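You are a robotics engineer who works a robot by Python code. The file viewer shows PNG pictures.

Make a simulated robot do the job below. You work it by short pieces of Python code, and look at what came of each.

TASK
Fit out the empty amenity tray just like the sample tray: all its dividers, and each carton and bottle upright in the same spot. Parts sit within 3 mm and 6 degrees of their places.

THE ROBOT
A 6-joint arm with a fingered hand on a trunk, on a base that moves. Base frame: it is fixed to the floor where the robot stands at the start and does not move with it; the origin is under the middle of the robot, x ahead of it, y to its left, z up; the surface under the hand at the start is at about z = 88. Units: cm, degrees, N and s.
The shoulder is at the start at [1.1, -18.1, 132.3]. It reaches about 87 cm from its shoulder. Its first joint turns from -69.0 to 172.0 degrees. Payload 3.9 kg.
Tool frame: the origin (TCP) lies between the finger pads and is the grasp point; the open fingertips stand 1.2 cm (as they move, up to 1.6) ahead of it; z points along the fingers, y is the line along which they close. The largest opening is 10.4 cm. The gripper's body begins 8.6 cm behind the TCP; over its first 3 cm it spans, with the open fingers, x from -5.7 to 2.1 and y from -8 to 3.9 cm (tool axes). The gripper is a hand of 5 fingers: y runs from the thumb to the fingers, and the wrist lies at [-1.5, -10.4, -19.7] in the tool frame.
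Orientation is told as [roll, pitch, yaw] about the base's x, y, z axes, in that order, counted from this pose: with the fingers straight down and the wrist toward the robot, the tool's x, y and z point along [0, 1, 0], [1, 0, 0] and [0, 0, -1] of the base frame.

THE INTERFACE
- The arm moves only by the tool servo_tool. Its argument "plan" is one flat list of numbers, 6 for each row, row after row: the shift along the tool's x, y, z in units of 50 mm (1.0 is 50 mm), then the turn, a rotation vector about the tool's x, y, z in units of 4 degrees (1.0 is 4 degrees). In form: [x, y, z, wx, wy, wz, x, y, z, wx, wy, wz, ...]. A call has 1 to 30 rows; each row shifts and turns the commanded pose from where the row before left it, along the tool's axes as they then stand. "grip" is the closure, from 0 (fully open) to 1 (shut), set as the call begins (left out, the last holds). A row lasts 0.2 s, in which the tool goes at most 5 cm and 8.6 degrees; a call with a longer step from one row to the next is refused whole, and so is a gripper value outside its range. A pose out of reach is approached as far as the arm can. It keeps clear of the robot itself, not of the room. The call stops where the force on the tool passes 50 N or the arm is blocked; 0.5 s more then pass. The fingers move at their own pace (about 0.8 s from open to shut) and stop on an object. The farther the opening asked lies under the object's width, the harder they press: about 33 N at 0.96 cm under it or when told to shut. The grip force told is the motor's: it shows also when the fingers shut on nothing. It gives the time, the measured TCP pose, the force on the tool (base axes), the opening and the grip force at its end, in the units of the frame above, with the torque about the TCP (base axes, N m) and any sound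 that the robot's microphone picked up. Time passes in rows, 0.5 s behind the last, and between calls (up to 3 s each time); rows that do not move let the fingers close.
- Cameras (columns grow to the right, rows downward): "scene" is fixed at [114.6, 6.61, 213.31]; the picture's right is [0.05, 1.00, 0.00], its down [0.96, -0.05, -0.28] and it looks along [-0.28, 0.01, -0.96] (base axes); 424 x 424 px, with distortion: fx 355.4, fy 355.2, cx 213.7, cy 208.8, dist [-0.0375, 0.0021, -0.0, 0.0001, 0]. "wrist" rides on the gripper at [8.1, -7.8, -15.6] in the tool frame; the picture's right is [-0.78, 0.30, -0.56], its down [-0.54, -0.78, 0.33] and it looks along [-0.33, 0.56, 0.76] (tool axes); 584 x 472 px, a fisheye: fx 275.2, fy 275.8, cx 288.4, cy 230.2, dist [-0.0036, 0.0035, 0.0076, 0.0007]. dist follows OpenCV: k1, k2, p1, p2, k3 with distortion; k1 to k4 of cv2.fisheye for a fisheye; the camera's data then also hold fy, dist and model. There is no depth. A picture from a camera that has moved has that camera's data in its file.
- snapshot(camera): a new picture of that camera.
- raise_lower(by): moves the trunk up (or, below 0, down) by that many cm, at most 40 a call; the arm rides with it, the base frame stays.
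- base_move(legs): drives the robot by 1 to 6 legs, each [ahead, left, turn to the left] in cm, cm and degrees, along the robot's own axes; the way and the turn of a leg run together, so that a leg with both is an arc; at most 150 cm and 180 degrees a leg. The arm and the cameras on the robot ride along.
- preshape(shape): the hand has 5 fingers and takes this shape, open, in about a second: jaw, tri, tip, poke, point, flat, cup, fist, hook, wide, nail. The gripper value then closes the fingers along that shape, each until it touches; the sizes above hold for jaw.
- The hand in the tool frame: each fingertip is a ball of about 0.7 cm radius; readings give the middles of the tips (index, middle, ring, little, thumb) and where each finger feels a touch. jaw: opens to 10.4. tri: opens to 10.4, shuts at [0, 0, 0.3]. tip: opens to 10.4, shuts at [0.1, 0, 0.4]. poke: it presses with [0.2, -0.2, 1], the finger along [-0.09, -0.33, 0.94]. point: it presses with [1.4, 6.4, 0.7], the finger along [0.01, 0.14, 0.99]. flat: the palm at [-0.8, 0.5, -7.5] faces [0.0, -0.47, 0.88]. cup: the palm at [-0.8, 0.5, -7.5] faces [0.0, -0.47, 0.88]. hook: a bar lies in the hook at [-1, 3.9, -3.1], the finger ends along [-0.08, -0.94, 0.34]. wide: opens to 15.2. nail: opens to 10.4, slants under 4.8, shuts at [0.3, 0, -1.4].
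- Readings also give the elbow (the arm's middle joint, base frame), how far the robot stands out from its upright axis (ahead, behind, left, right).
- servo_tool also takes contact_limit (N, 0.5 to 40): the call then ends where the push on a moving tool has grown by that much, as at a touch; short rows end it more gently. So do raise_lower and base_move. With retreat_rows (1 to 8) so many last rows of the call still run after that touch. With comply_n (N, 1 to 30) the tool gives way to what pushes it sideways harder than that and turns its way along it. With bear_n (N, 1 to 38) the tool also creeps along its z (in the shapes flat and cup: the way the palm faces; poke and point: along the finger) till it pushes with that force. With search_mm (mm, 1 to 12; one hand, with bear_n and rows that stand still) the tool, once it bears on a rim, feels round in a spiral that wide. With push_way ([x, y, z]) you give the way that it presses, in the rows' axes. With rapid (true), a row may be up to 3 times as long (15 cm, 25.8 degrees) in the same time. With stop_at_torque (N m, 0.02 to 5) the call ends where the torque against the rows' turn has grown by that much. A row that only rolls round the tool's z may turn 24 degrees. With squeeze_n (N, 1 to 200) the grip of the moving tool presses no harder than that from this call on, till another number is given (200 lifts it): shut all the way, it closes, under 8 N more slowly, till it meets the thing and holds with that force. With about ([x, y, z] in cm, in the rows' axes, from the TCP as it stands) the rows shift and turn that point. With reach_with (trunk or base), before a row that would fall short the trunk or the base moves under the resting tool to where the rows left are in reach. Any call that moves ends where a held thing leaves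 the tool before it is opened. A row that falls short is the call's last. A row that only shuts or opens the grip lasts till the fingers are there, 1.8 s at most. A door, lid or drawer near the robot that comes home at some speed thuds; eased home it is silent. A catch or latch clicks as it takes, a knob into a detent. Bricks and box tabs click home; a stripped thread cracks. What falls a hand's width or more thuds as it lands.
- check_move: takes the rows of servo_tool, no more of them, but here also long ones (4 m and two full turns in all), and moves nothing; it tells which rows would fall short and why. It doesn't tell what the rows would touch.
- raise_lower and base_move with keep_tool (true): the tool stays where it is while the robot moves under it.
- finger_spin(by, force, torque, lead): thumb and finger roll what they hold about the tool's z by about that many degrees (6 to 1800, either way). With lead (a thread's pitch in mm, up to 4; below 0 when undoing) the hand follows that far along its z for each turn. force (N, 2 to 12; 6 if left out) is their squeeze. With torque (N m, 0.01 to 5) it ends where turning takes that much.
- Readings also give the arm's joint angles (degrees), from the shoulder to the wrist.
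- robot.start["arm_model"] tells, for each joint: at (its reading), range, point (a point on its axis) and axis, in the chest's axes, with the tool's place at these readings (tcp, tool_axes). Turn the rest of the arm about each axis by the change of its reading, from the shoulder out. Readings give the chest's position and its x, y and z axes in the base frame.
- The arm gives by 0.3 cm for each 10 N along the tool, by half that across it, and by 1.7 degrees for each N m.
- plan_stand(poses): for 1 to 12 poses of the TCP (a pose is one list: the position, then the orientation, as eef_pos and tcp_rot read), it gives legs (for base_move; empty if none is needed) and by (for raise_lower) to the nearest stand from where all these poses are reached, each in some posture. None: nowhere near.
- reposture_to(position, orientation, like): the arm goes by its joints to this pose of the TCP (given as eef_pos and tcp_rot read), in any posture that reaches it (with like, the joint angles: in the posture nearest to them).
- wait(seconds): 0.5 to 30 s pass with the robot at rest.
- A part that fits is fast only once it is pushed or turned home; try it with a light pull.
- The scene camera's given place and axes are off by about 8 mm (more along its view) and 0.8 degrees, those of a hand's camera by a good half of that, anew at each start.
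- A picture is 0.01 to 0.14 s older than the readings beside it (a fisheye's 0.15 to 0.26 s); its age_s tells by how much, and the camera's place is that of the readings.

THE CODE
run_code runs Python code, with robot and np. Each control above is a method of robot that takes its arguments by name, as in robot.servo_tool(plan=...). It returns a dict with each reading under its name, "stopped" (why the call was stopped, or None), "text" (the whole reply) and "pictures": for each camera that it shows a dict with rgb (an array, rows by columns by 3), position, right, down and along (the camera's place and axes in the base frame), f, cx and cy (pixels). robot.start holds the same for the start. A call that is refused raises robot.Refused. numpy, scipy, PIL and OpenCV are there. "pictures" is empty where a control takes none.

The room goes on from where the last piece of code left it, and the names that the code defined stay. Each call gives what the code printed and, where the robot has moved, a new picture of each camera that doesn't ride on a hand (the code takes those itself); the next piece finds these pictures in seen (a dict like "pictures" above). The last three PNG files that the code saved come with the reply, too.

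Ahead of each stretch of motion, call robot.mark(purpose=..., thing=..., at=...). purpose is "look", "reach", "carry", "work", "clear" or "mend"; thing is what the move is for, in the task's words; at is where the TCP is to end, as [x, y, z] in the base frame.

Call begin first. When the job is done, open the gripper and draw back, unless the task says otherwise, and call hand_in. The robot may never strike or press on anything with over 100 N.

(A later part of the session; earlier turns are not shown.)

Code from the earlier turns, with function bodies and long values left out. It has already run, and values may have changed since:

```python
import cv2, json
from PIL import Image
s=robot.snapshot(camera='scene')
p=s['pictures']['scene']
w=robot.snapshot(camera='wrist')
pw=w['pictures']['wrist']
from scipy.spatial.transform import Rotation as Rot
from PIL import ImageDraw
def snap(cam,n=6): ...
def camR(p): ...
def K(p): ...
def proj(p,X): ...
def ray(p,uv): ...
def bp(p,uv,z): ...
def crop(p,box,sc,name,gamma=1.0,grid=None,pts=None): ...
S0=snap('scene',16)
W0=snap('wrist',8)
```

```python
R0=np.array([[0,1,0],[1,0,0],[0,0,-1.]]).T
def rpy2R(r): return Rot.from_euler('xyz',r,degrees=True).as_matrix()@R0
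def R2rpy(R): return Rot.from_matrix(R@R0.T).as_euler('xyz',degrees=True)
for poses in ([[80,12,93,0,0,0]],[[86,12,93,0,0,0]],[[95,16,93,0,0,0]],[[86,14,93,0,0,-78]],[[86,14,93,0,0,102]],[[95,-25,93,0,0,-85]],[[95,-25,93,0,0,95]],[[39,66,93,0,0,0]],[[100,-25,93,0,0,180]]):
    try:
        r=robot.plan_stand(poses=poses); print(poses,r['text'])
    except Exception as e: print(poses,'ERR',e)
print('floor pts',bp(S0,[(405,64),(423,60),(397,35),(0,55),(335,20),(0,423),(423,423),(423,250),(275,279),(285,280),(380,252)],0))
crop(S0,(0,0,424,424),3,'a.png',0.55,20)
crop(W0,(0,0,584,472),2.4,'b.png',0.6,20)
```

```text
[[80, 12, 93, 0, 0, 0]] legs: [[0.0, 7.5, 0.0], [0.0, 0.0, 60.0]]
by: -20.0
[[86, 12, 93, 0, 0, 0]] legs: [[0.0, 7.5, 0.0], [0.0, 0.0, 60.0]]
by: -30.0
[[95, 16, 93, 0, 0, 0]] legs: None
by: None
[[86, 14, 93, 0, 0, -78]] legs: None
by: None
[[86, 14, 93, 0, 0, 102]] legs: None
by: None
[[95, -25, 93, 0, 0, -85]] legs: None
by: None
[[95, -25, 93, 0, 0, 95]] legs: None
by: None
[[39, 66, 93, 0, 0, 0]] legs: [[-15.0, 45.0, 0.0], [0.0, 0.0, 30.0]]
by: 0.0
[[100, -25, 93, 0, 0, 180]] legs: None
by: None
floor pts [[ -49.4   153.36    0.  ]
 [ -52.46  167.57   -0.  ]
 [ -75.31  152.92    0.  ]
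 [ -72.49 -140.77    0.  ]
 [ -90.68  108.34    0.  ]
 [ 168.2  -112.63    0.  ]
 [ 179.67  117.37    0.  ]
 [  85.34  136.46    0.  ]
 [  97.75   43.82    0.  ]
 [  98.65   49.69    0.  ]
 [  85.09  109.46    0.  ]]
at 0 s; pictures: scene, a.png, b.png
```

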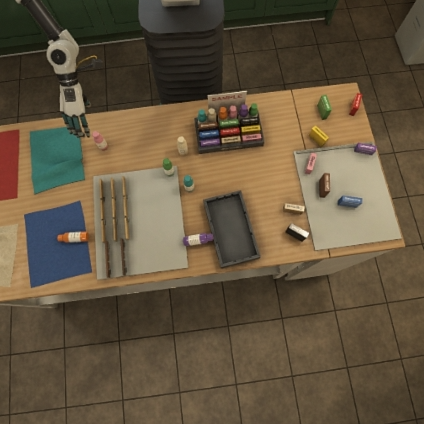

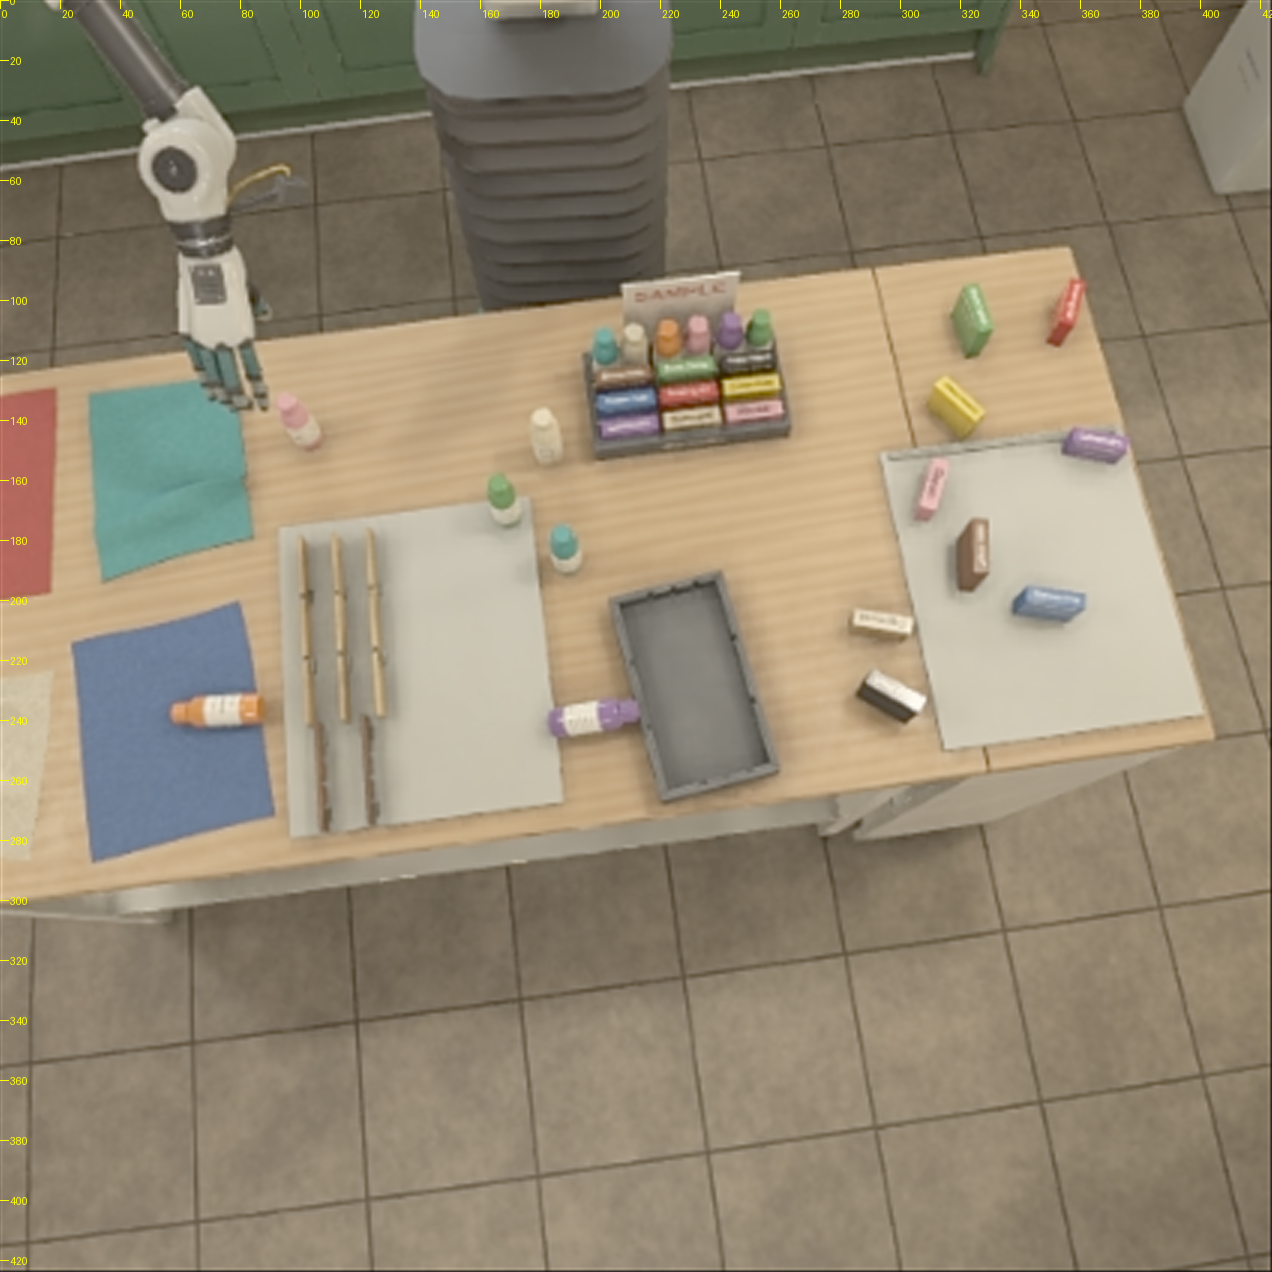

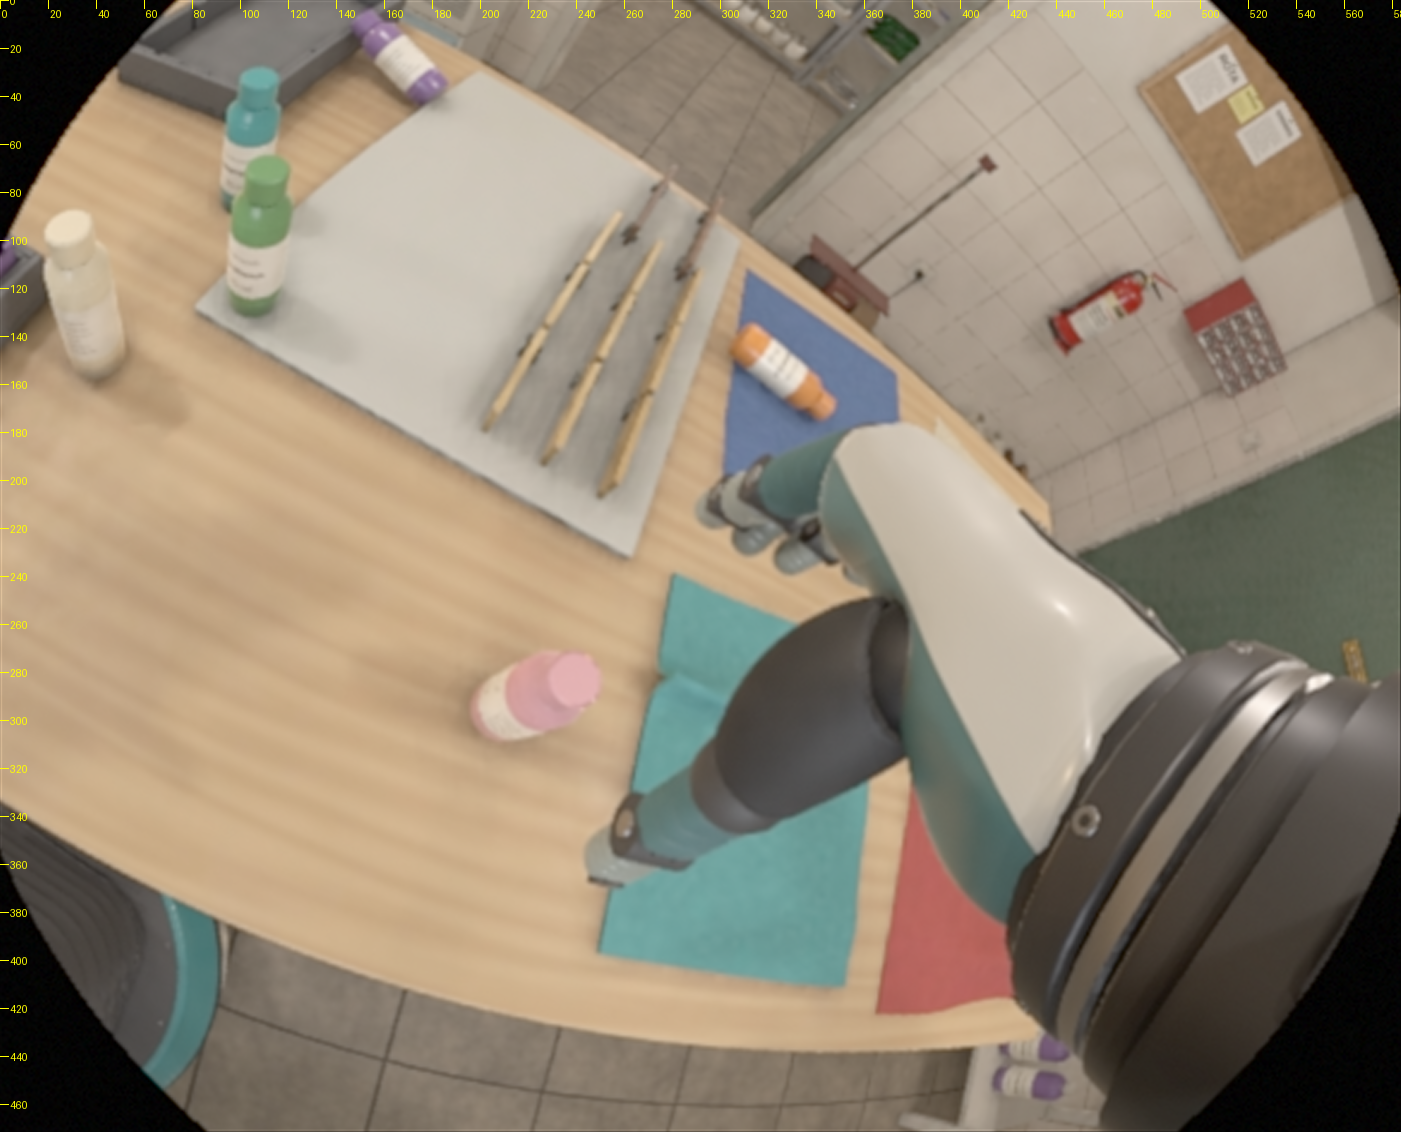

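```python
AM=robot.start['arm_model']
q0=np.array(AM['at']); PT=np.array(AM['point']); AX=np.array(AM['axis']); RNG=np.array(AM['range'])
T0p=np.array(AM['tcp']); T0R=np.array(AM['tool_axes']).T
JI=[0,1,3,4,5,6]
def fk(q,full=False):
    R=np.eye(3);t=np.zeros(3);pts=[];axs=[]
    for i in JI:
        a=AX[i]/np.linalg.norm(AX[i])
        pts.append(R@PT[i]+t);axs.append(R@a)
        Ri=Rot.from_rotvec(a*np.radians(q[i]-q0[i])).as_matrix()
        t=t+R@(PT[i]-Ri@PT[i]);R=R@Ri
    if full: return R@T0p+t,R@T0R,np.array(pts),np.array(axs)
    return R@T0p+t,R@T0R
def Rz(d): return Rot.from_euler('z',d,degrees=True).as_matrix()
def chest(st): # st = x,y,heading,dz
    R=Rz(st[2]); return np.array([st[0],st[1],132.19+st[3]])+R@np.array([-2.78,-0.23,0]),R@np.array([[1.0,0.0,-0.0041],[0.0,1.0,0.0036],[0.0041,-0.0036,1.0]]).T
def ik(p,R,st,q=None,it=60):
    cp,cR=chest(st); p=cR.T@(np.array(p,float)-cp); R=cR.T@R
    q=(q0 if q is None else np.array(q,float)).copy()
    for k in range(it):
        fp,fR,pts,axs=fk(q,True)
        e=np.r_[p-fp,20*Rot.from_matrix(R@fR.T).as_rotvec()]
        if np.linalg.norm(e)<0.02: break
        J=np.vstack([np.cross(axs,fp-pts).T,20*axs.T])
        dq=np.degrees(J.T@np.linalg.solve(J@J.T+1.0*np.eye(6),e)); m=np.abs(dq).max()
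        if m>15: dq*=15/m
        q[JI]+=dq; q=np.clip(q,RNG[:,0],RNG[:,1])
    return q,np.linalg.norm(e)
def down(yaw,tilt=0,roll=0):
    # tilt about the tool's y, roll about the tool's x
    return Rz(yaw)@R0@Rot.from_euler('y',tilt,degrees=True).as_matrix()@Rot.from_euler('x',roll,degrees=True).as_matrix()
def elbow(q,st):
    cp,cR=chest(st); return cR@fk(q,True)[2][2]+cp
T={'L1':([74,-23.5,91],5),'L3':([74.5,-32,91],5),'trayL':([84,14,91],12),'S1':([92,-24,91],5),'S2':([92,-29,91],5),'trS1':([88,15,91],102),'trS2':([80,13,91],102)}
for st in ([133,-10,185,-10],[133,-20,185,-10],[133,-10,200,-10],[133,-10,185,-20],[133,-10,170,-15]):
    print(st)
    for n,(p,a) in T.items():
        s=''
        for y in (a+90,a-90):
            q,e=ik(p,down(y),st); s+=' | yaw %d e %.1f q %s'%(y,e,q[JI].round(0))
        print(' ',n,s)
```

```text
[133, -10, 185, -10]
  L1  | yaw 95 e 40.3 q [-59. 147. 118.  44. -15. 172.] | yaw -85 e 39.2 q [-66. 147.  98.  94.  43.  23.]
  L3  | yaw 95 e 47.8 q [-60. 147. 120.  31. -18. 172.] | yaw -85 e 48.0 q [-64. 147.  91. -88. -27. 172.]
  trayL  | yaw 102 e 19.8 q [-55. 147. 120.  97. -32. 172.] | yaw -78 e 0.0 q [-63. 144.  81.  16.  56.  41.]
  S1  | yaw 95 e 35.6 q [-52. 147. 140.  13. -38. 172.] | yaw -85 e 31.2 q [-57. 147. 110. -72. -40. 172.]
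  S2  | yaw 95 e 39.8 q [-53. 147. 140.  12. -39. 172.] | yaw -85 e 36.5 q [-57. 147. 111. -64. -42. 172.]
  trS1  | yaw 192 e 0.0 q [-46. 119. 125.   9. -28. 105.] | yaw 12 e 17.3 q [-63. 147.  90. 164. -62. 172.]
  trS2  | yaw 192 e 0.0 q [-53. 141. 103. -18. -12. 153.] | yaw 12 e 23.6 q [-66. 147.  71. 164. -74. 172.]
[133, -20, 185, -10]
  L1  | yaw 95 e 41.0 q [-60. 147. 118. 116.  -1. 172.] | yaw -85 e 27.5 q [-66. 147.  86.  64.  44.  38.]
  L3  | yaw 95 e 38.8 q [-59. 147. 119.  45. -15. 172.] | yaw -85 e 37.2 q [-66. 147.  98.  90.  43.  24.]
  trayL  | yaw 102 e 5.9 q [-53. 147. 115.  78. -47. 161.] | yaw -78 e 20.2 q [ -66.  147.   54.  164.  -78. -130.]
  S1  | yaw 95 e 27.9 q [-50. 147. 140.  18. -35. 172.] | yaw -85 e 23.6 q [-56. 147. 126. 105.  47.  -2.]
  S2  | yaw 95 e 31.6 q [-51. 147. 140.  15. -37. 172.] | yaw -85 e 26.1 q [-56. 147. 109. -81. -38. 172.]
  trS1  | yaw 192 e 0.1 q [-21.  81. 122.  49. -45.  37.] | yaw 12 e 11.1 q [-65. 147.  80. 161. -71. 172.]
  trS2  | yaw 192 e 0.0 q [-51. 124.  97.  -8.  -3. 127.] | yaw 12 e 16.8 q [-66. 147.  56. 164. -83. 168.]
[133, -10, 200, -10]
  L1  | yaw 95 e 46.7 q [-66. 147.  99. 164. -34. 149.] | yaw -85 e 22.8 q [-66. 147.  86.  68.  39.  43.]
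  L3  | yaw 95 e 41.4 q [-61. 147. 116. 109.  -1. 172.] | yaw -85 e 33.2 q [-66. 147.  93.  89.  38.  33.]
  trayL  | yaw 102 e 0.7 q [-49. 147. 126.  78. -56. 172.] | yaw -78 e 9.6 q [ -48.  132.   86.  164.  -53. -119.]
  S1  | yaw 95 e 30.9 q [-50. 147. 137.  22. -29. 172.] | yaw -85 e 19.8 q [-55. 147. 108. -81. -32. 172.]
  S2  | yaw 95 e 34.4 q [-52. 147. 136.  20. -30. 172.] | yaw -85 e 24.9 q [-57. 147. 107. -73. -33. 172.]
  trS1  | yaw 192 e 8.1 q [-19.  62. 138.  37. -74.  46.] | yaw 12 e 24.8 q [  33.   39.  100.   79. -115. -134.]
  trS2  | yaw 192 e 0.0 q [-31.  91. 123.  34. -43.  69.] | yaw 12 e 10.7 q [ -66.  147.   71.  164.  -78. -172.]
[133, -10, 185, -20]
  L1  | yaw 95 e 37.3 q [-46. 147. 121.  42. -11. 172.] | yaw -85 e 35.5 q [-57. 147.  96.  78.  46.  39.]
  L3  | yaw 95 e 45.1 q [-48. 147. 122.  28. -16. 172.] | yaw -85 e 46.0 q [-56. 147. 106. 103.  50.  26.]
  trayL  | yaw 102 e 22.0 q [-41. 147. 120. 132. -30. 141.] | yaw -78 e 11.4 q [-30. 142. 128. 101.  -0. -35.]
  S1  | yaw 95 e 35.4 q [-28. 147. 144.  12. -39. 172.] | yaw -85 e 32.9 q [-43. 147. 130. 106.  59.  12.]
  S2  | yaw 95 e 39.2 q [-29. 147. 144.  11. -40. 172.] | yaw -85 e 35.2 q [-39. 147. 116. -71. -43. 172.]
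  trS1  | yaw 192 e 0.0 q [-22. 113. 135.  46. -38.  73.] | yaw 12 e 16.0 q [-51. 147.  93. 164. -72. 172.]
  trS2  | yaw 192 e 0.0 q [-36. 139. 118.  34. -14. 102.] | yaw 12 e 23.8 q [-59. 147.  76. 164. -82. 172.]
[133, -10, 170, -15]
  L1  | yaw 95 e 49.0 q [-53. 147. 127.  16. -26. 172.] | yaw -85 e 53.8 q [-61. 147. 115. 116.  59.   7.]
  L3  | yaw 95 e 55.6 q [-53. 147. 130.  12. -31. 172.] | yaw -85 e 57.3 q [-56. 147. 102. -66. -38. 172.]
  trayL  | yaw 102 e 34.3 q [-51. 147. 122. 117. -10. 171.] | yaw -78 e 12.5 q [-64. 147.  76.  26.  65.  39.]
  S1  | yaw 95 e 41.4 q [-41. 147. 144.  16. -42. 172.] | yaw -85 e 41.7 q [-47. 147. 117. -69. -52. 172.]
  S2  | yaw 95 e 46.2 q [-42. 147. 144.  18. -42. 172.] | yaw -85 e 46.9 q [-48. 147. 120. -62. -56. 172.]
  trS1  | yaw 192 e 5.3 q [-45. 147. 109. -49. -11. 172.] | yaw 12 e 30.1 q [-60. 147.  96. 164. -57. 167.]
  trS2  | yaw 192 e 18.6 q [-52. 147.  96. -67.  -9. 172.] | yaw 12 e 39.1 q [-65. 147.  86. 164. -66. 171.]
at 0 s; pictures: none, as the robot has not moved
```

```python
rng=np.random.default_rng(0)
def ik_all(p,R,st,branch='down',n=14):
    sols=[]
    for k in range(n):
        q=np.array([rng.uniform(0,60),rng.uniform(0,60),0,rng.uniform(40,110),rng.uniform(-150,150),rng.choice([-80,80]),rng.uniform(-150,150)])
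        if branch=='up': q[0]=-40;q[1]=120
        q,e=ik(p,R,st,q,40)
        if e<0.1 and not any(np.abs(q-s).max()<3 for s in sols): sols.append(q)
    return sols
for st in ([133,-25,185,0],[133,-30,185,0],[133,-15,200,0]):
    print(st)
    for n,(p,a) in T.items():
        for y in (a+90,a-90):
            print(' ',n,y,[ (q[JI].round(0).tolist(),round(elbow(q,st)[2])) for q in ik_all(p,down(y),st,n=8)])
```

```text
[133, -25, 185, 0]
  L1 95 [([54.0, -17.0, 37.0, 134.0, 100.0, -81.0], 116)]
  L1 -85 [([56.0, 4.0, 23.0, -141.0, 83.0, 80.0], 116), ([53.0, -6.0, 43.0, 33.0, -92.0, -83.0], 115)]
  L3 95 []
  L3 -85 [([57.0, -14.0, 32.0, 29.0, -83.0, -81.0], 117), ([64.0, -4.0, 7.0, -143.0, 72.0, 81.0], 120)]
  trayL 102 [([18.0, 15.0, 86.0, -22.0, -96.0, 75.0], 103)]
  trayL -78 [([47.0, 39.0, 22.0, -127.0, 104.0, 46.0], 117), ([42.0, 34.0, 49.0, 59.0, -111.0, -110.0], 114)]
  S1 95 []
  S1 -85 [([17.0, 3.0, 90.0, -139.0, 103.0, 100.0], 101), ([16.0, -15.0, 103.0, 25.0, -115.0, -75.0], 102)]
  S2 95 []
  S2 -85 [([17.0, -5.0, 89.0, -147.0, 103.0, 100.0], 102)]
  trS1 192 [([-13.0, 57.0, 107.0, 49.0, -49.0, 9.0], 114), ([-10.0, 64.0, 85.0, -105.0, 41.0, 163.0], 117), ([-59.0, 127.0, 104.0, 151.0, 16.0, -31.0], 140)]
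  trS1 12 []
  trS2 192 [([11.0, 37.0, 92.0, 41.0, -65.0, -6.0], 107), ([13.0, 47.0, 72.0, -120.0, 56.0, 156.0], 111)]
  trS2 12 []
[133, -30, 185, 0]
  L1 95 [([50.0, -21.0, 30.0, -48.0, -94.0, 109.0], 115), ([47.0, -13.0, 52.0, 134.0, 102.0, -90.0], 112)]
  L1 -85 [([51.0, -1.0, 46.0, 37.0, -95.0, -86.0], 114), ([54.0, 8.0, 25.0, -138.0, 86.0, 78.0], 115)]
  L3 95 []
  L3 -85 [([55.0, 1.0, 23.0, -142.0, 81.0, 83.0], 116), ([53.0, -9.0, 42.0, 31.0, -90.0, -82.0], 115)]
  trayL 102 [([17.0, 23.0, 84.0, -15.0, -93.0, 76.0], 104)]
  trayL -78 []
  S1 95 []
  S1 -85 [([16.0, 11.0, 90.0, -131.0, 102.0, 99.0], 102)]
  S2 95 []
  S2 -85 [([16.0, -15.0, 103.0, 25.0, -115.0, -75.0], 102), ([17.0, 3.0, 90.0, -139.0, 103.0, 100.0], 101)]
  trS1 192 [([-15.0, 64.0, 100.0, 60.0, -42.0, 4.0], 118), ([-58.0, 119.0, 98.0, 137.0, 9.0, -24.0], 138)]
  trS1 12 []
  trS2 192 [([12.0, 43.0, 86.0, 49.0, -62.0, -11.0], 109)]
  trS2 12 []
[133, -15, 200, 0]
  L1 95 [([61.0, -10.0, 25.0, 141.0, 101.0, -68.0], 119)]
  L1 -85 [([46.0, 10.0, 41.0, -136.0, 83.0, 95.0], 111), ([44.0, -0.0, 60.0, 35.0, -92.0, -70.0], 110)]
  L3 95 []
  L3 -85 [([53.0, 1.0, 28.0, -142.0, 74.0, 95.0], 115), ([51.0, -9.0, 45.0, 29.0, -83.0, -69.0], 114)]
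  trayL 102 [([5.0, 21.0, 101.0, -17.0, -109.0, 90.0], 102)]
  trayL -78 [([6.0, 56.0, 86.0, 92.0, -90.0, -84.0], 114), ([10.0, 53.0, 59.0, -92.0, 93.0, 72.0], 113)]
  S1 95 []
  S1 -85 [([14.0, 5.0, 94.0, -139.0, 95.0, 113.0], 101), ([13.0, -15.0, 107.0, 22.0, -107.0, -64.0], 102)]
  S2 95 []
  S2 -85 [([16.0, -2.0, 91.0, -147.0, 95.0, 112.0], 101), ([16.0, -22.0, 101.0, 14.0, -104.0, -66.0], 104)]
  trS1 192 []
  trS1 12 []
  trS2 192 [([-17.0, 55.0, 110.0, 34.0, -52.0, 32.0], 113)]
  trS2 12 []
at 0 s; pictures: none, as the robot has not moved
```

```python
import time
AXn=AX/np.maximum(np.linalg.norm(AX,axis=1),1e-9)[:,None]
def skew(a): return np.array([[0,-a[2],a[1]],[a[2],0,-a[0]],[-a[1],a[0],0]])
def fkB(Q):
    N=len(Q);R=np.tile(np.eye(3),(N,1,1));t=np.zeros((N,3));pts=[];axs=[]
    for i in JI:
        a=AXn[i];pts.append(R@PT[i]+t);axs.append(R@a)
        th=np.radians(Q[:,i]-q0[i]);S=skew(a)
        Ri=np.eye(3)+np.sin(th)[:,None,None]*S+(1-np.cos(th))[:,None,None]*(S@S)
        t=t+np.einsum('nij,nj->ni',R,PT[i]-Ri@PT[i]);R=R@Ri
    return R@T0p+t,R@T0R,np.stack(pts,1),np.stack(axs,1)
CR0=np.array([[1.0,0.0,-0.0041],[0.0,1.0,0.0036],[0.0041,-0.0036,1.0]]).T
QD=np.array([25,15,0,75,25,-85,0.])
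def ikB(P,R,ST,Q=None,it=40):
    ST=np.atleast_2d(np.array(ST,float));P=np.atleast_2d(np.array(P,float));R=np.array(R,float).reshape(-1,3,3)
    N=max(len(ST),len(P),len(R));ST=np.broadcast_to(ST,(N,4));P=np.broadcast_to(P,(N,3));R=np.broadcast_to(R,(N,3,3))
    Rh=Rot.from_euler('z',ST[:,2:3],degrees=True).as_matrix();cp=np.c_[ST[:,:2],132.19+ST[:,3]]+Rh@np.array([-2.78,-0.23,0]);cR=Rh@CR0
    p=np.einsum('nji,nj->ni',cR,P-cp);Rt=np.transpose(cR,(0,2,1))@R
    if Q is None:
        Q=np.tile(QD,(N,1)); Q[:,6]=-np.degrees(np.arctan2(Rt[:,1,1],Rt[:,0,1]))*0.8
    else: Q=np.broadcast_to(np.array(Q,float),(N,7)).copy()
    lo=RNG[:,0].copy();hi=RNG[:,1].copy()
    for k in range(it):
        fp,fR,pts,axs=fkB(Q)
        e=np.c_[p-fp,20*Rot.from_matrix(Rt@np.transpose(fR,(0,2,1))).as_rotvec()]
        J=np.concatenate([np.cross(axs,fp[:,None]-pts),20*axs],2)
        A=np.einsum('nji,njk->nik',J,J)+1.0*np.eye(6)
        dq=np.degrees(np.einsum('nji,ni->nj',J,np.linalg.solve(A,e[...,None])[...,0]))
        m=np.abs(dq).max(1);dq*=np.minimum(1,12/np.maximum(m,1e-9))[:,None]
        Q[:,JI]+=dq;Q=np.clip(Q,lo,hi)
    err=np.linalg.norm(e,axis=1)
    mg=np.minimum((Q-lo)[:,JI].min(1),(hi-Q)[:,JI].min(1))
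    mg=np.minimum.reduce([mg,Q[:,3]-22,-Q[:,5]-10,80-Q[:,1]])
    mg=np.where(err<0.15,mg,-99)
    el=np.einsum('nij,nj->ni',cR,pts[:,2])+cp
    return Q,mg,el
# reach map in the robot's own frame
xs=np.arange(80,24,-4);ys=np.arange(20,-72,-4)
def rmap(yaw,z,dz,tilt=0):
    P=np.array([[x,y,z] for x in xs for y in ys]);Q,mg,el=ikB(P,down(yaw,tilt),[0,0,0,dz])
    print('yaw',yaw,'z',z,'dz',dz,'tilt',tilt);print('   '+''.join('%4d'%y for y in ys))
    for x,row in zip(xs,mg.reshape(len(xs),-1)):
        if (row>=0).any(): print('%3d'%x+''.join('%4d'%m if m>=0 else '   .' for m in row))
t=time.time()
for yaw in (-90,-45,0,45,90): rmap(yaw,93,0)
print(time.time()-t)
```

```text
yaw -90 z 93 dz 0 tilt 0
     20  16  12   8   4   0  -4  -8 -12 -16 -20 -24 -28 -32 -36 -40 -44 -48 -52 -56 -60 -64 -68
 60   .   .   .   .   .   .   .   .   0   6  10  13  17  17  15  11   4   .   .   .   .   .   .
 56   .   .   .   .   .   .   .   .   1   4   8  12  17  19  21  23  26  22  14   .   .   .   .
 52   .   .   .   .   .   .   .   .   .   2   6  11  14  15  16  18  20  23  28  26  14   .   .
 48   .   .   .   .   .   .   .   .   .   .   4  10  11  11  12  13  15  18  22  26  32  21   0
 44   .   .   .   .   .   .   .   .   .   .   2   8  10   9   9  10  12  14  18  22  27  33  25
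 40   .   .   .   .   .   .   .   .   .   .   .   6   9   7   7   7   8  11  14  19  24  29  35
 36   .   .   .   .   .   .   .   .   .   .   .   3   9   6   5   4   6   9  13  18  23  28  27
 32   .   .   .   .   .   .   .   .   .   .   .   0   9   6   3   3   4   8  14  21  17  15  16
 28   .   .   .   .   .   .   .   .   .   .   .   .   8   6   3   2   4  11   4   .   .   .   .
yaw -45 z 93 dz 0 tilt 0
     20  16  12   8   4   0  -4  -8 -12 -16 -20 -24 -28 -32 -36 -40 -44 -48 -52 -56 -60 -64 -68
 68   .   .   .   .   .   .   .   .   0   6  10  12  12  10   5   .   .   .   .   .   .   .   .
 64   .   .   .   .   .   .   .   1   4   8  12  16  21  25  29  25  20  10   .   .   .   .   .
 60   .   .   .   .   .   .   .   .   2   6  11  15  20  25  30  35  38  32  24  11   .   .   .
 56   .   .   .   .   .   .   .   .   .   4   9  14  20  26  31  36  40  43  41  33  20   .   .
 52   .   .   .   .   .   .   .   .   .   1   7  13  20  26  32  33  36  39  43  45  38  25   .
 48   .   .   .   .   .   .   .   .   .   .   5  12  19  27  29  31  33  37  41  40  37  36  27
 44   .   .   .   .   .   .   .   .   .   .   2  10  19  26  27  29  32  37  36  32  29  28  28
 40   .   .   .   .   .   .   .   .   .   .   .   8  18  25  25  28  31  34  26  21  18  18  20
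 36   .   .   .   .   .   .   .   .   .   .   .   5  17  20  20  21  23  18   .   .   .   .   4
 32   .   .   .   .   .   .   .   .   .   .   .   2  14  13  13  15   .   .   .   .   .   .   .
 28   .   .   .   .   .   .   .   .   .   .   .   .   8   7   8   .   .   .   .   .   .   .   .
yaw 0 z 93 dz 0 tilt 0
     20  16  12   8   4   0  -4  -8 -12 -16 -20 -24 -28 -32 -36 -40 -44 -48 -52 -56 -60 -64 -68
 72   .   .   .   .   .   .   .   .   .   0   0   .   .   .   .   .   .   .   .   .   .   .   .
 68   .   .   .   .   .   1   4   8  12  16  20  24  26  22  15   .   .   .   .   .   .   .   .
 64   .   .   .   .   .   .   2   6  10  15  19  24  29  34  37  31  21   0   .   .   .   .   .
 60   .   .   .   .   .   .   .   3   8  13  19  25  30  35  40  45  41  32  18   .   .   .   .
 56   .   .   .   .   .   .   .   0   6  12  18  25  31  37  42  44  46  46  38  24   .   .   .
 52   .   .   .   .   .   .   .   .   3  10  18  25  33  37  40  43  44  40  38  36  26   .   .
 48   .   .   .   .   .   .   .   .   0   8  17  26  33  35  38  41  38  33  30  29  29  24   .
 44   .   .   .   .   .   .   .   .   .   6  16  25  26  27  30  33  28  23  20  19  20  22  16
 40   .   .   .   .   .   .   .   .   .   3  15  18  18  20  23  24  13   5   1   2   7  12  17
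 36   .   .   .   .   .   .   .   .   .   .  12  11  12  14  17   .   .   .   .   .   .   .   6
 32   .   .   .   .   .   .   .   .   .   .   6   5   6   9   .   .   .   .   .   .   .   .   .
 28   .   .   .   .   .   .   .   .   .   .   0   0   1   .   .   .   .   .   .   .   .   .   .
yaw 45 z 93 dz 0 tilt 0
     20  16  12   8   4   0  -4  -8 -12 -16 -20 -24 -28 -32 -36 -40 -44 -48 -52 -56 -60 -64 -68
 68   .   .   .   .   .   .   4   9   9   7   .   .   .   .   .   .   .   .   .   .   .   .   .
 64   .   .   .   0   3   6  10  15  19  24  28  29  23  11   .   .   .   .   .   .   .   .   .
 60   .   .   .   .   0   4   9  14  19  24  29  32  32  33  29  14   .   .   .   .   .   .   .
 56   .   .   .   .   .   1   6  12  18  24  27  28  29  30  31  32  26   .   .   .   .   .   .
 52   .   .   .   .   .   .   4  10  17  24  25  26  28  30  31  32  32  31   3   .   .   .   .
 48   .   .   .   .   .   .   1   8  16  21  23  26  29  32  34  35  35  33  31   .   .   .   .
 44   .   .   .   .   .   .   .   6  15  19  22  27  32  36  34  30  27  26  26  28   .   .   .
 40   .   .   .   .   .   .   .   2  14  18  20  22  25  28  23  18  15  15  16  19  23   .   .
 36   .   .   .   .   .   .   .   .  12  13  13  15  17  17   4   .   .   .   2   8  14  10   .
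 32   .   .   .   .   .   .   .   .   7   6   6   8  11   .   .   .   .   .   .   .   3  12   .
 28   .   .   .   .   .   .   .   .   1   0   1   3   .   .   .   .   .   .   .   .   .   2   0
yaw 90 z 93 dz 0 tilt 0
     20  16  12   8   4   0  -4  -8 -12 -16 -20 -24 -28 -32 -36 -40 -44 -48 -52 -56 -60 -64 -68
 60   .   .   .   .   .   8  13  15  14   9   .   .   .   .   .   .   .   .   .   .   .   .   .
 56   .   .   .   1   5   9  13  13  12  11  11  11  12   0   .   .   .   .   .   .   .   .   .
 52   .   .   .   .   2   7   9   7   6   6   6   6   6   7   7   .   .   .   .   .   .   .   .
 48   .   .   .   .   .   4   4   3   2   3   3   4   5   5   5   5   6   .   .   .   .   .   .
 44   .   .   .   .   .   1   0   .   0   1   2   4   6   7   7   6   5   4   .   .   .   .   .
 40   .   .   .   .   .   .   .   .   .   0   3   7  10  11  12  11   9   6   3   .   .   .   .
 36   .   .   .   .   .   .   .   .   .   0   6  12  16  19  20  19  17  12   7   3   .   .   .
 32   .   .   .   .   .   .   .   .   .   2  11  19  25  22  16  13  12  14  16   8   0   .   .
 28   .   .   .   .   .   .   .   .   .   6  11  14  15   3   .   .   .   .   4  10   6   .   .
1.4060986042022705
at 0 s; pictures: none, as the robot has not moved
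```

```python
st0=robot.start
Rt=rpy2R(st0['tcp_rot']);tips=np.array(st0['eef_pos'])+np.array(st0['fingertips'])@Rt.T
print(tips);print(proj(S0,tips));print(proj(W0,tips))
crop(S0,(50,85,110,145),16,'a.png',0.8,10,proj(S0,tips))
crop(W0,(225,180,385,385),5,'b.png',0.8,10,proj(W0,tips))
```

```text
[[ 52.91 -33.21 106.37]
 [ 52.99 -34.89 106.28]
 [ 53.05 -36.6  106.61]
 [ 52.8  -38.09 108.59]
 [ 41.23 -33.77 106.51]]
[[ 86.92 127.87]
 [ 82.06 128.48]
 [ 76.67 128.42]
 [ 70.07 125.01]
 [ 87.06  97.82]]
[[303.75 212.6 ]
 [318.65 223.56]
 [336.04 232.61]
 [364.46 236.82]
 [260.82 358.73]]
at 0 s; pictures: a.png, b.png
```

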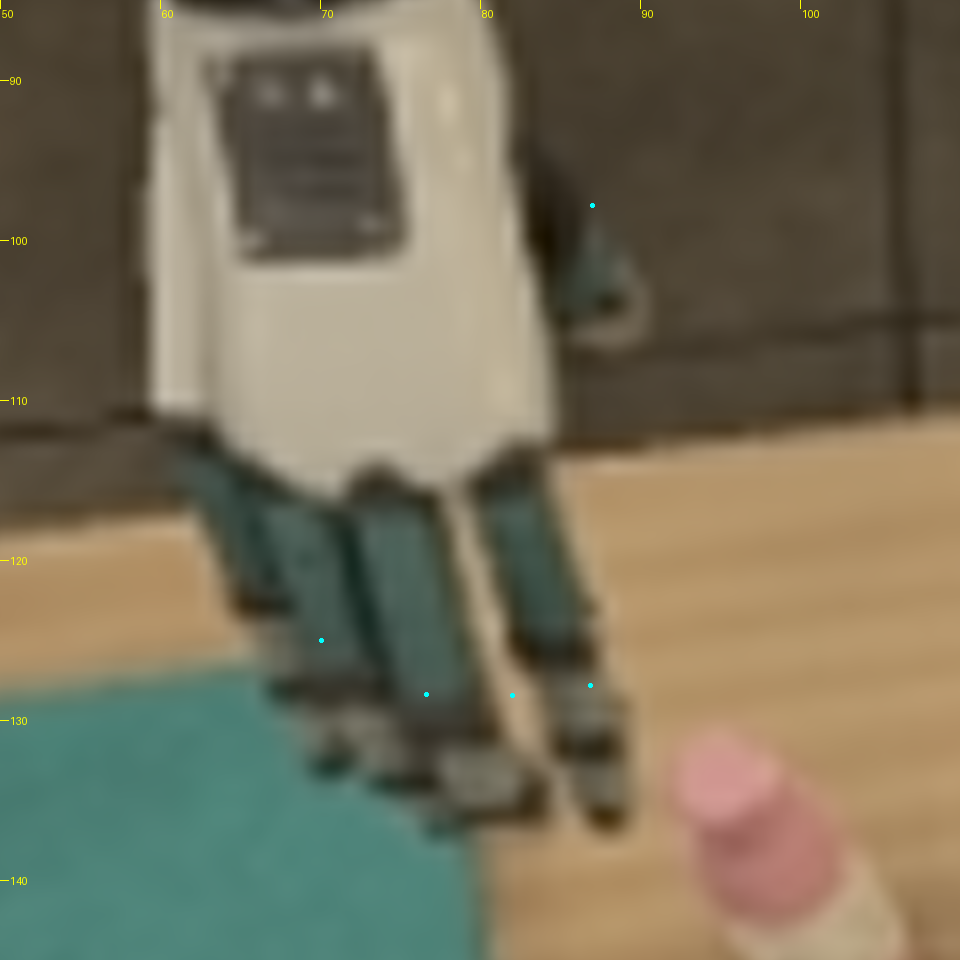

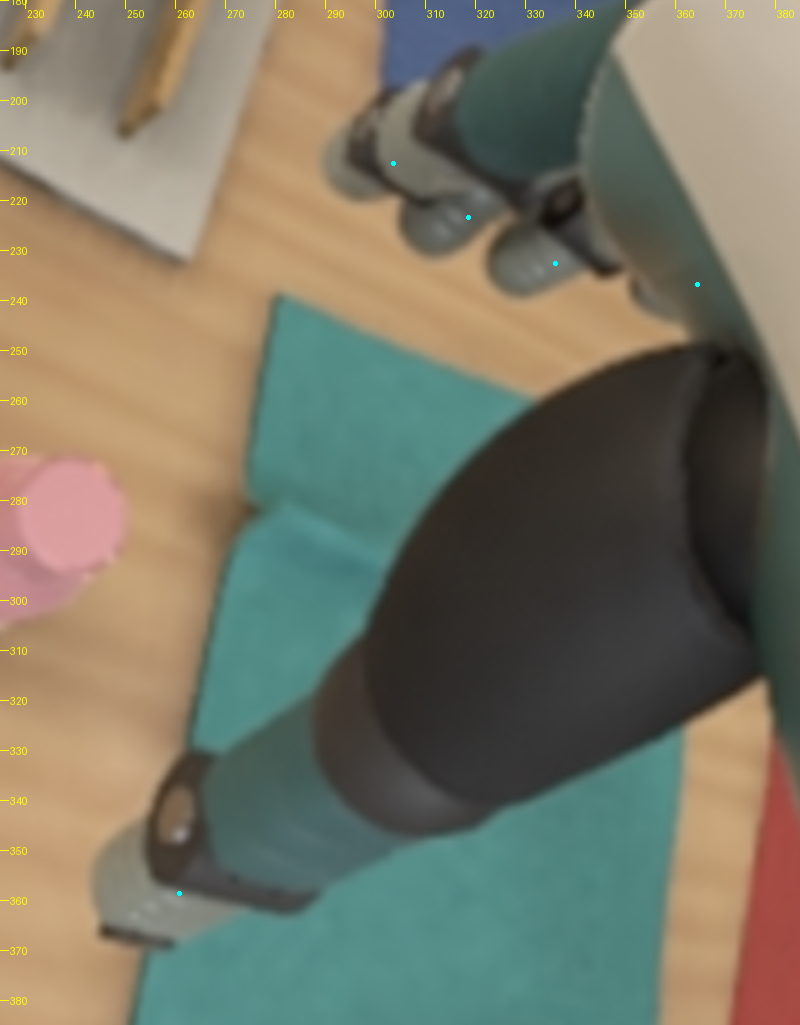

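```python
def xedge(y): return 99.5-0.0825*y
def stands(ys=np.arange(-60,70,4),hs=np.arange(165,250,8),dzs=(3,-4,-10),offs=(31.5,36,42)):
    return np.array([[xedge(y)+o,y,h,dz] for y in ys for h in hs for dz in dzs for o in offs])
def best(poses,ST=None,n=4,show=True):
    ST=stands() if ST is None else ST
    m=np.full(len(ST),99.)
    for p,R in poses:
        ok=m>-1
        Q,mg,el=ikB(p,R,ST[ok],it=25); m[ok]=np.minimum(m[ok],mg)
        if not (m>-1).any(): break
    o=np.argsort(-m)[:n]
    if show:
        for i in o: print('   ',ST[i],round(m[i],1))
    return ST,m
ST=stands(ys=np.arange(-60,10,4))
for sg in (90,-90):
  for tl in (0,15,-15):
    print(sg,tl)
    _=best([([74,-23.5,91],down(5+sg,tl)),([74.5,-32,91],down(5+sg,tl)),([83,17,91],down(12+sg,tl)),([83,17,100],down(12+sg,tl))],ST,2)
for sg in (90,-90):
    print('short',sg)
    for s2 in (0,180):
        _=best([([92,-24,91],down(5+sg)),([92,-29,91],down(5+sg)),([88,15,91],down(192+s2)),([80,13,91],down(192+s2))],ST,2)
```

```text
90 0
    [134.96 -48.   197.     3.  ] 16.2
    [139.13 -44.   197.    -4.  ] 15.7
90 15
    [145.13 -44.   197.   -10.  ] 20.5
    [135.29 -52.   189.    -4.  ] 17.6
90 -15
    [134.63 -44.   205.     3.  ] 6.0
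    [134.96 -48.   197.    -4.  ] 5.8
-90 0
    [132.65 -20.   197.     3.  ] 13.1
    [132.32 -16.   197.     3.  ] 12.6
-90 15
    [132.32 -16.   205.    -4.  ] 6.9
    [132.65 -20.   205.    -4.  ] 3.5
-90 -15
    [137.48 -24.   197.     3.  ] 19.7
    [137.15 -20.   197.     3.  ] 16.0
short 90
    [138.8 -40.  197.    3. ] 6.5
    [144.14 -32.   197.     3.  ] 5.3
    [146.12 -56.   221.     3.  ] -1.4
    [141.5   0.  221.    3. ] -3.4
short -90
    [144.14 -32.   197.     3.  ] 15.9
    [143.48 -24.   197.     3.  ] 15.9
    [131.   0. 229.   3.] 0.0
    [130.34   8.   237.     3.  ] -1.3
at 0 s; pictures: none, as the robot has not moved
```

```python
stn=[-0.07,-0.23,0.2,0]
for tgt,yaw in (([56,-20,111],75),([55,-22,111],60),([54,-24,111],45)):
    Q,mg,el=ikB(tgt,down(yaw),stn);print(Q,mg,el)
    s=np.linspace(0,1,11)[:,None];QQ=q0*(1-s)+Q*s
    fp,fR,pts,axs=fkB(QQ);cp,cR=chest(stn)
    print(np.c_[fp@cR.T+cp,pts[:,2]@cR.T+cp,pts[:,4]@cR.T+cp].round(0))
```

```text
[[  51.71   11.38    0.     83.01   51.3  -115.    -51.38]] [-99.] [[ 28.41 -24.55 114.43]]
[[ 47. -33. 107.  14. -46. 144.  37. -35. 126.]
 [ 50. -41. 111.   9. -49. 141.  37. -40. 129.]
 [ 49. -49. 113.   6. -51. 136.  36. -44. 130.]
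 [ 48. -54. 113.   4. -51. 131.  35. -47. 130.]
 [ 47. -56. 111.   4. -50. 125.  35. -50. 129.]
 [ 47. -56. 108.   6. -48. 120.  36. -51. 128.]
 [ 48. -52. 106.   9. -45. 115.  39. -50. 126.]
 [ 50. -46. 104.  14. -41. 112.  42. -48. 125.]
 [ 53. -38. 104.  19. -36. 111.  46. -44. 125.]
 [ 55. -29. 107.  24. -31. 112.  51. -38. 127.]
 [ 57. -20. 111.  28. -25. 114.  55. -30. 131.]]
[[  46.     14.78    0.     93.01   49.61 -113.17  -37.8 ]] [1.83] [[ 26.19 -26.47 112.12]]
[[ 47. -33. 107.  14. -46. 144.  37. -35. 126.]
 [ 49. -40. 110.   9. -49. 141.  36. -39. 129.]
 [ 49. -47. 113.   6. -51. 137.  36. -43. 130.]
 [ 48. -51. 113.   4. -51. 131.  35. -46. 130.]
 [ 47. -54. 111.   4. -51. 126.  35. -48. 129.]
 [ 47. -53. 109.   5. -49. 120.  36. -48. 128.]
 [ 47. -50. 107.   8. -46. 116.  38. -48. 127.]
 [ 49. -45. 105.  12. -42. 112.  40. -46. 126.]
 [ 51. -38. 105.  17. -38. 110.  44. -43. 126.]
 [ 53. -30. 107.  22. -32. 110.  48. -38. 128.]
 [ 55. -22. 111.  26. -26. 112.  51. -32. 131.]]
[[  41.03   17.48    0.    101.12   45.27 -109.48  -24.92]] [5.52] [[ 24.07 -27.97 110.35]]
[[ 47. -33. 107.  14. -46. 144.  37. -35. 126.]
 [ 49. -40. 110.   9. -49. 141.  36. -38. 128.]
 [ 49. -45. 112.   6. -51. 137.  35. -42. 130.]
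 [ 48. -49. 113.   4. -51. 132.  35. -44. 130.]
 [ 47. -51. 112.   4. -51. 126.  35. -46. 129.]
 [ 47. -51. 110.   5. -49. 121.  35. -46. 128.]
 [ 48. -49. 108.   7. -46. 116.  37. -46. 127.]
 [ 49. -44. 107.  11. -43. 112.  39. -44. 127.]
 [ 51. -39. 106.  15. -39. 110.  42. -41. 127.]
 [ 53. -32. 108.  20. -34. 109.  45. -37. 128.]
 [ 54. -24. 111.  24. -28. 110.  48. -32. 131.]]
at 0 s; pictures: none, as the robot has not moved
```

```python
QU=np.array([-35,121,0,100,30,-30,90.])
def ikU(P,R,ST,it=40):
    ST=np.atleast_2d(np.array(ST,float));P=np.atleast_2d(np.array(P,float));N=max(len(P),len(ST))
    bestm=np.full(N,-99.);bq=np.zeros((N,7))
    for seed in ([-35,121,0,100,30,-30,90.],[-35,121,0,100,-40,-50,140.],[-35,121,0,100,90,-50,30.],[-35,121,0,100,100,-50,-50.],[-35,121,0,90,0,50,50.],[-35,121,0,90,-80,50,130.],[-35,121,0,90,80,50,-20.]):
        Q,mg,el=ikB(P,R,ST,np.array(seed),it)
        fp,fR,_,_=fkB(Q)
        Rh=Rot.from_euler('z',np.broadcast_to(ST,(N,4))[:,2:3],degrees=True).as_matrix();S_=np.broadcast_to(ST,(N,4))
        cp=np.c_[S_[:,:2],132.19+S_[:,3]]+Rh@np.array([-2.78,-0.23,0])
        e=np.linalg.norm(np.einsum('nij,nj->ni',Rh@CR0,fp)+cp-P,axis=1)+20*Rot.from_matrix(Rh@CR0@fR@R.T).magnitude()
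        m=np.minimum.reduce([(Q-RNG[:,0])[:,JI].min(1),(RNG[:,1]-Q)[:,JI].min(1),Q[:,3]-22,Q[:,1]-97])
        m=np.where(e<0.3,m,-99);b=m>bestm;bestm[b]=m[b];bq[b]=Q[b]
    return bq,bestm
def rmapU(yaw,z,dz,tilt=0):
    xs=np.arange(72,8,-4);ys=np.arange(0,-88,-4)
    P=np.array([[x,y,z] for x in xs for y in ys]);Q,mg=ikU(P,down(yaw,tilt),[0,0,0,dz],25)
    print('yaw',yaw,'z',z,'dz',dz,'tilt',tilt);print('   '+''.join('%4d'%y for y in ys))
    for x,row in zip(xs,mg.reshape(len(xs),-1)):
        if (row>=0).any(): print('%3d'%x+''.join('%4d'%m if m>=0 else '   .' for m in row))
for yaw in (-90,-45,0,45,90): rmapU(yaw,95,-18)
```

```text
yaw -90 z 95 dz -18 tilt 0
      0  -4  -8 -12 -16 -20 -24 -28 -32 -36 -40 -44 -48 -52 -56 -60 -64 -68 -72 -76 -80 -84
 52   .   .   .   .   .   .   .   .   .   .   .   .   .   .   1   3   4   .   .   .   .   .
 48   .   .   .   .   .   .   .   .   .   .   .   .   0   5   9  11  12  12   2   .   .   .
 44   .   .   .   .   .   .   .   .   .   .   .   1   8  14  19  21  22  22  17   4   .   .
 40   .   .   .   .   .   .   .   .   .   .   0  11  20  21  16  13  13  14  17  21   2   .
 36   .   .   .   .   .   .   .   .   .   .   8  11  10   .   .   .   .   .   .   8  16   .
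 32   .   .   .   .   .   .   .   .   .   .   0   .   .   .   .   .   .   .   .   .   .  14
yaw -45 z 95 dz -18 tilt 0
      0  -4  -8 -12 -16 -20 -24 -28 -32 -36 -40 -44 -48 -52 -56 -60 -64 -68 -72 -76 -80 -84
 60   .   .   .   .   .   .   .   .   .   .   .   .   .   0   0   0   .   .   .   .   .   .
 56   .   .   .   .   .   .   .   .   .   .   .   1   5   8   9   9   8   .   .   .   .   .
 52   .   .   .   .   .   .   .   .   .   .   4  10  14  18  19  20  18  12   .   .   .   .
 48   .   .   .   .   .   .   .   .   .   4  13  20  23  19  17  17  19  22  15   .   .   .
 44   .   .   .   .   .   .   .   .   3  11  15  13   4   .   .   .   .   6  14  16   .   .
 40   .   .   .   .   .   .   .   .   1   4   2   .   .   .   .   .   .   .   .   8   6   .
 36   .   .   .   .   .   .   .   .   .   .   .   .   .   .   .   .   .   .   .   .   6   .
 32   .   .   .   .   .   .   .   .   .   .   .   .   .   .   .   .   .   .   .   .   .   8
yaw 0 z 95 dz -18 tilt 0
      0  -4  -8 -12 -16 -20 -24 -28 -32 -36 -40 -44 -48 -52 -56 -60 -64 -68 -72 -76 -80 -84
 64   .   .   .   .   .   .   .   .   .   .   2   4   2   .   .   .   .   .   .   .   .   .
 60   .   .   .   .   .   .   .   .   .   4   7  10  12   7   .   .   .   .   .   .   .   .
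 56   .   .   .   .   .   .   .   .   1   5  11  17  19  17  12   3   .   .   .   .   .   .
 52   .   .   .   .   .   .   .   3   9  14  18  19  19  21  20  16   4   .   .   .   .   .
 48   .   .   .   .   .   .   3  11  19  22  17  13  11  13  17  17  15   2   .   .   .   .
 44   .   .   .   .   .   0   7   9  11   2   .   .   .   .   .   .  12  11   .   .   .   .
 40   .   .   .   .   .   .   .   1   .   .   .   .   .   .   .   .   .   .   8   .   .   .
 32   .   .   .   .   .   .   .   .   .   .   .   .   .   .   .   .   .   .   .   0   .   .
yaw 45 z 95 dz -18 tilt 0
      0  -4  -8 -12 -16 -20 -24 -28 -32 -36 -40 -44 -48 -52 -56 -60 -64 -68 -72 -76 -80 -84
 60   .   .   .   .   .   .   .   .   0   3   3   .   .   .   .   .   .   .   .   .   .   .
 56   .   .   .   .   .   .   .   2   6   9  12   9   2   .   .   .   .   .   .   .   .   .
 52   .   .   .   .   .   .   3   9  13  17  19  19  14   5   .   .   .   .   .   .   .   .
 48   .   .   .   .   .   2  11  17  22  24  21  20  20  18   8   .   .   .   .   .   .   .
 44   .   .   .   .   .  11  19  23  18  13  10   9  10  12  15   8   .   .   .   .   .   .
 40   .   .   .   .   9  18  21  13   2   .   .   .   .   .   9   9   2   .   .   .   .   .
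 36   .   .   .   .  13  15   7   .   .   .   .   .   .   .   .   .   6   .   .   .   .   .
 32   .   .   .   1   .   0   .   .   .   .   .   .   .   .   .   .   .   3   .   .   .   .
 20   .   .   .   .   .   .   .   .   .   .   .   .   .   .   .   .   .   .   2   .   .   .
yaw 90 z 95 dz -18 tilt 0
      0  -4  -8 -12 -16 -20 -24 -28 -32 -36 -40 -44 -48 -52 -56 -60 -64 -68 -72 -76 -80 -84
 52   .   .   .   .   .   .   .   0   3   5   0   .   .   .   .   .   .   .   .   .   .   .
 48   .   .   .   .   .   .   1   5   8  11  11   6   .   .   .   .   .   .   .   .   .   .
 44   .   .   .   .   .   1   7  12  15  18  20  16  10   .   .   .   .   .   .   .   .   .
 40   .   .   .   .   0   8  14  20  24  22  20  20  20  14   .   .   .   .   .   .   .   .
 36   .   .   .   .   7  16  23  19  14  10   9   9  10  13  16   .   .   .   .   .   .   .
 32   .   .   .   4  15  23  14   5   .   .   .   .   .   6   7  12   .   .   .   .   .   .
 28   .   .   .   7  13  10   .   .   .   .   .   .   .   .   .   2   2   .   .   .   .   .
 24   .   .   .   3   9   .   .   .   .   .   .   .   .   .   .   .   1   .   .   .   .   .
at 0 s; pictures: none, as the robot has not moved
```

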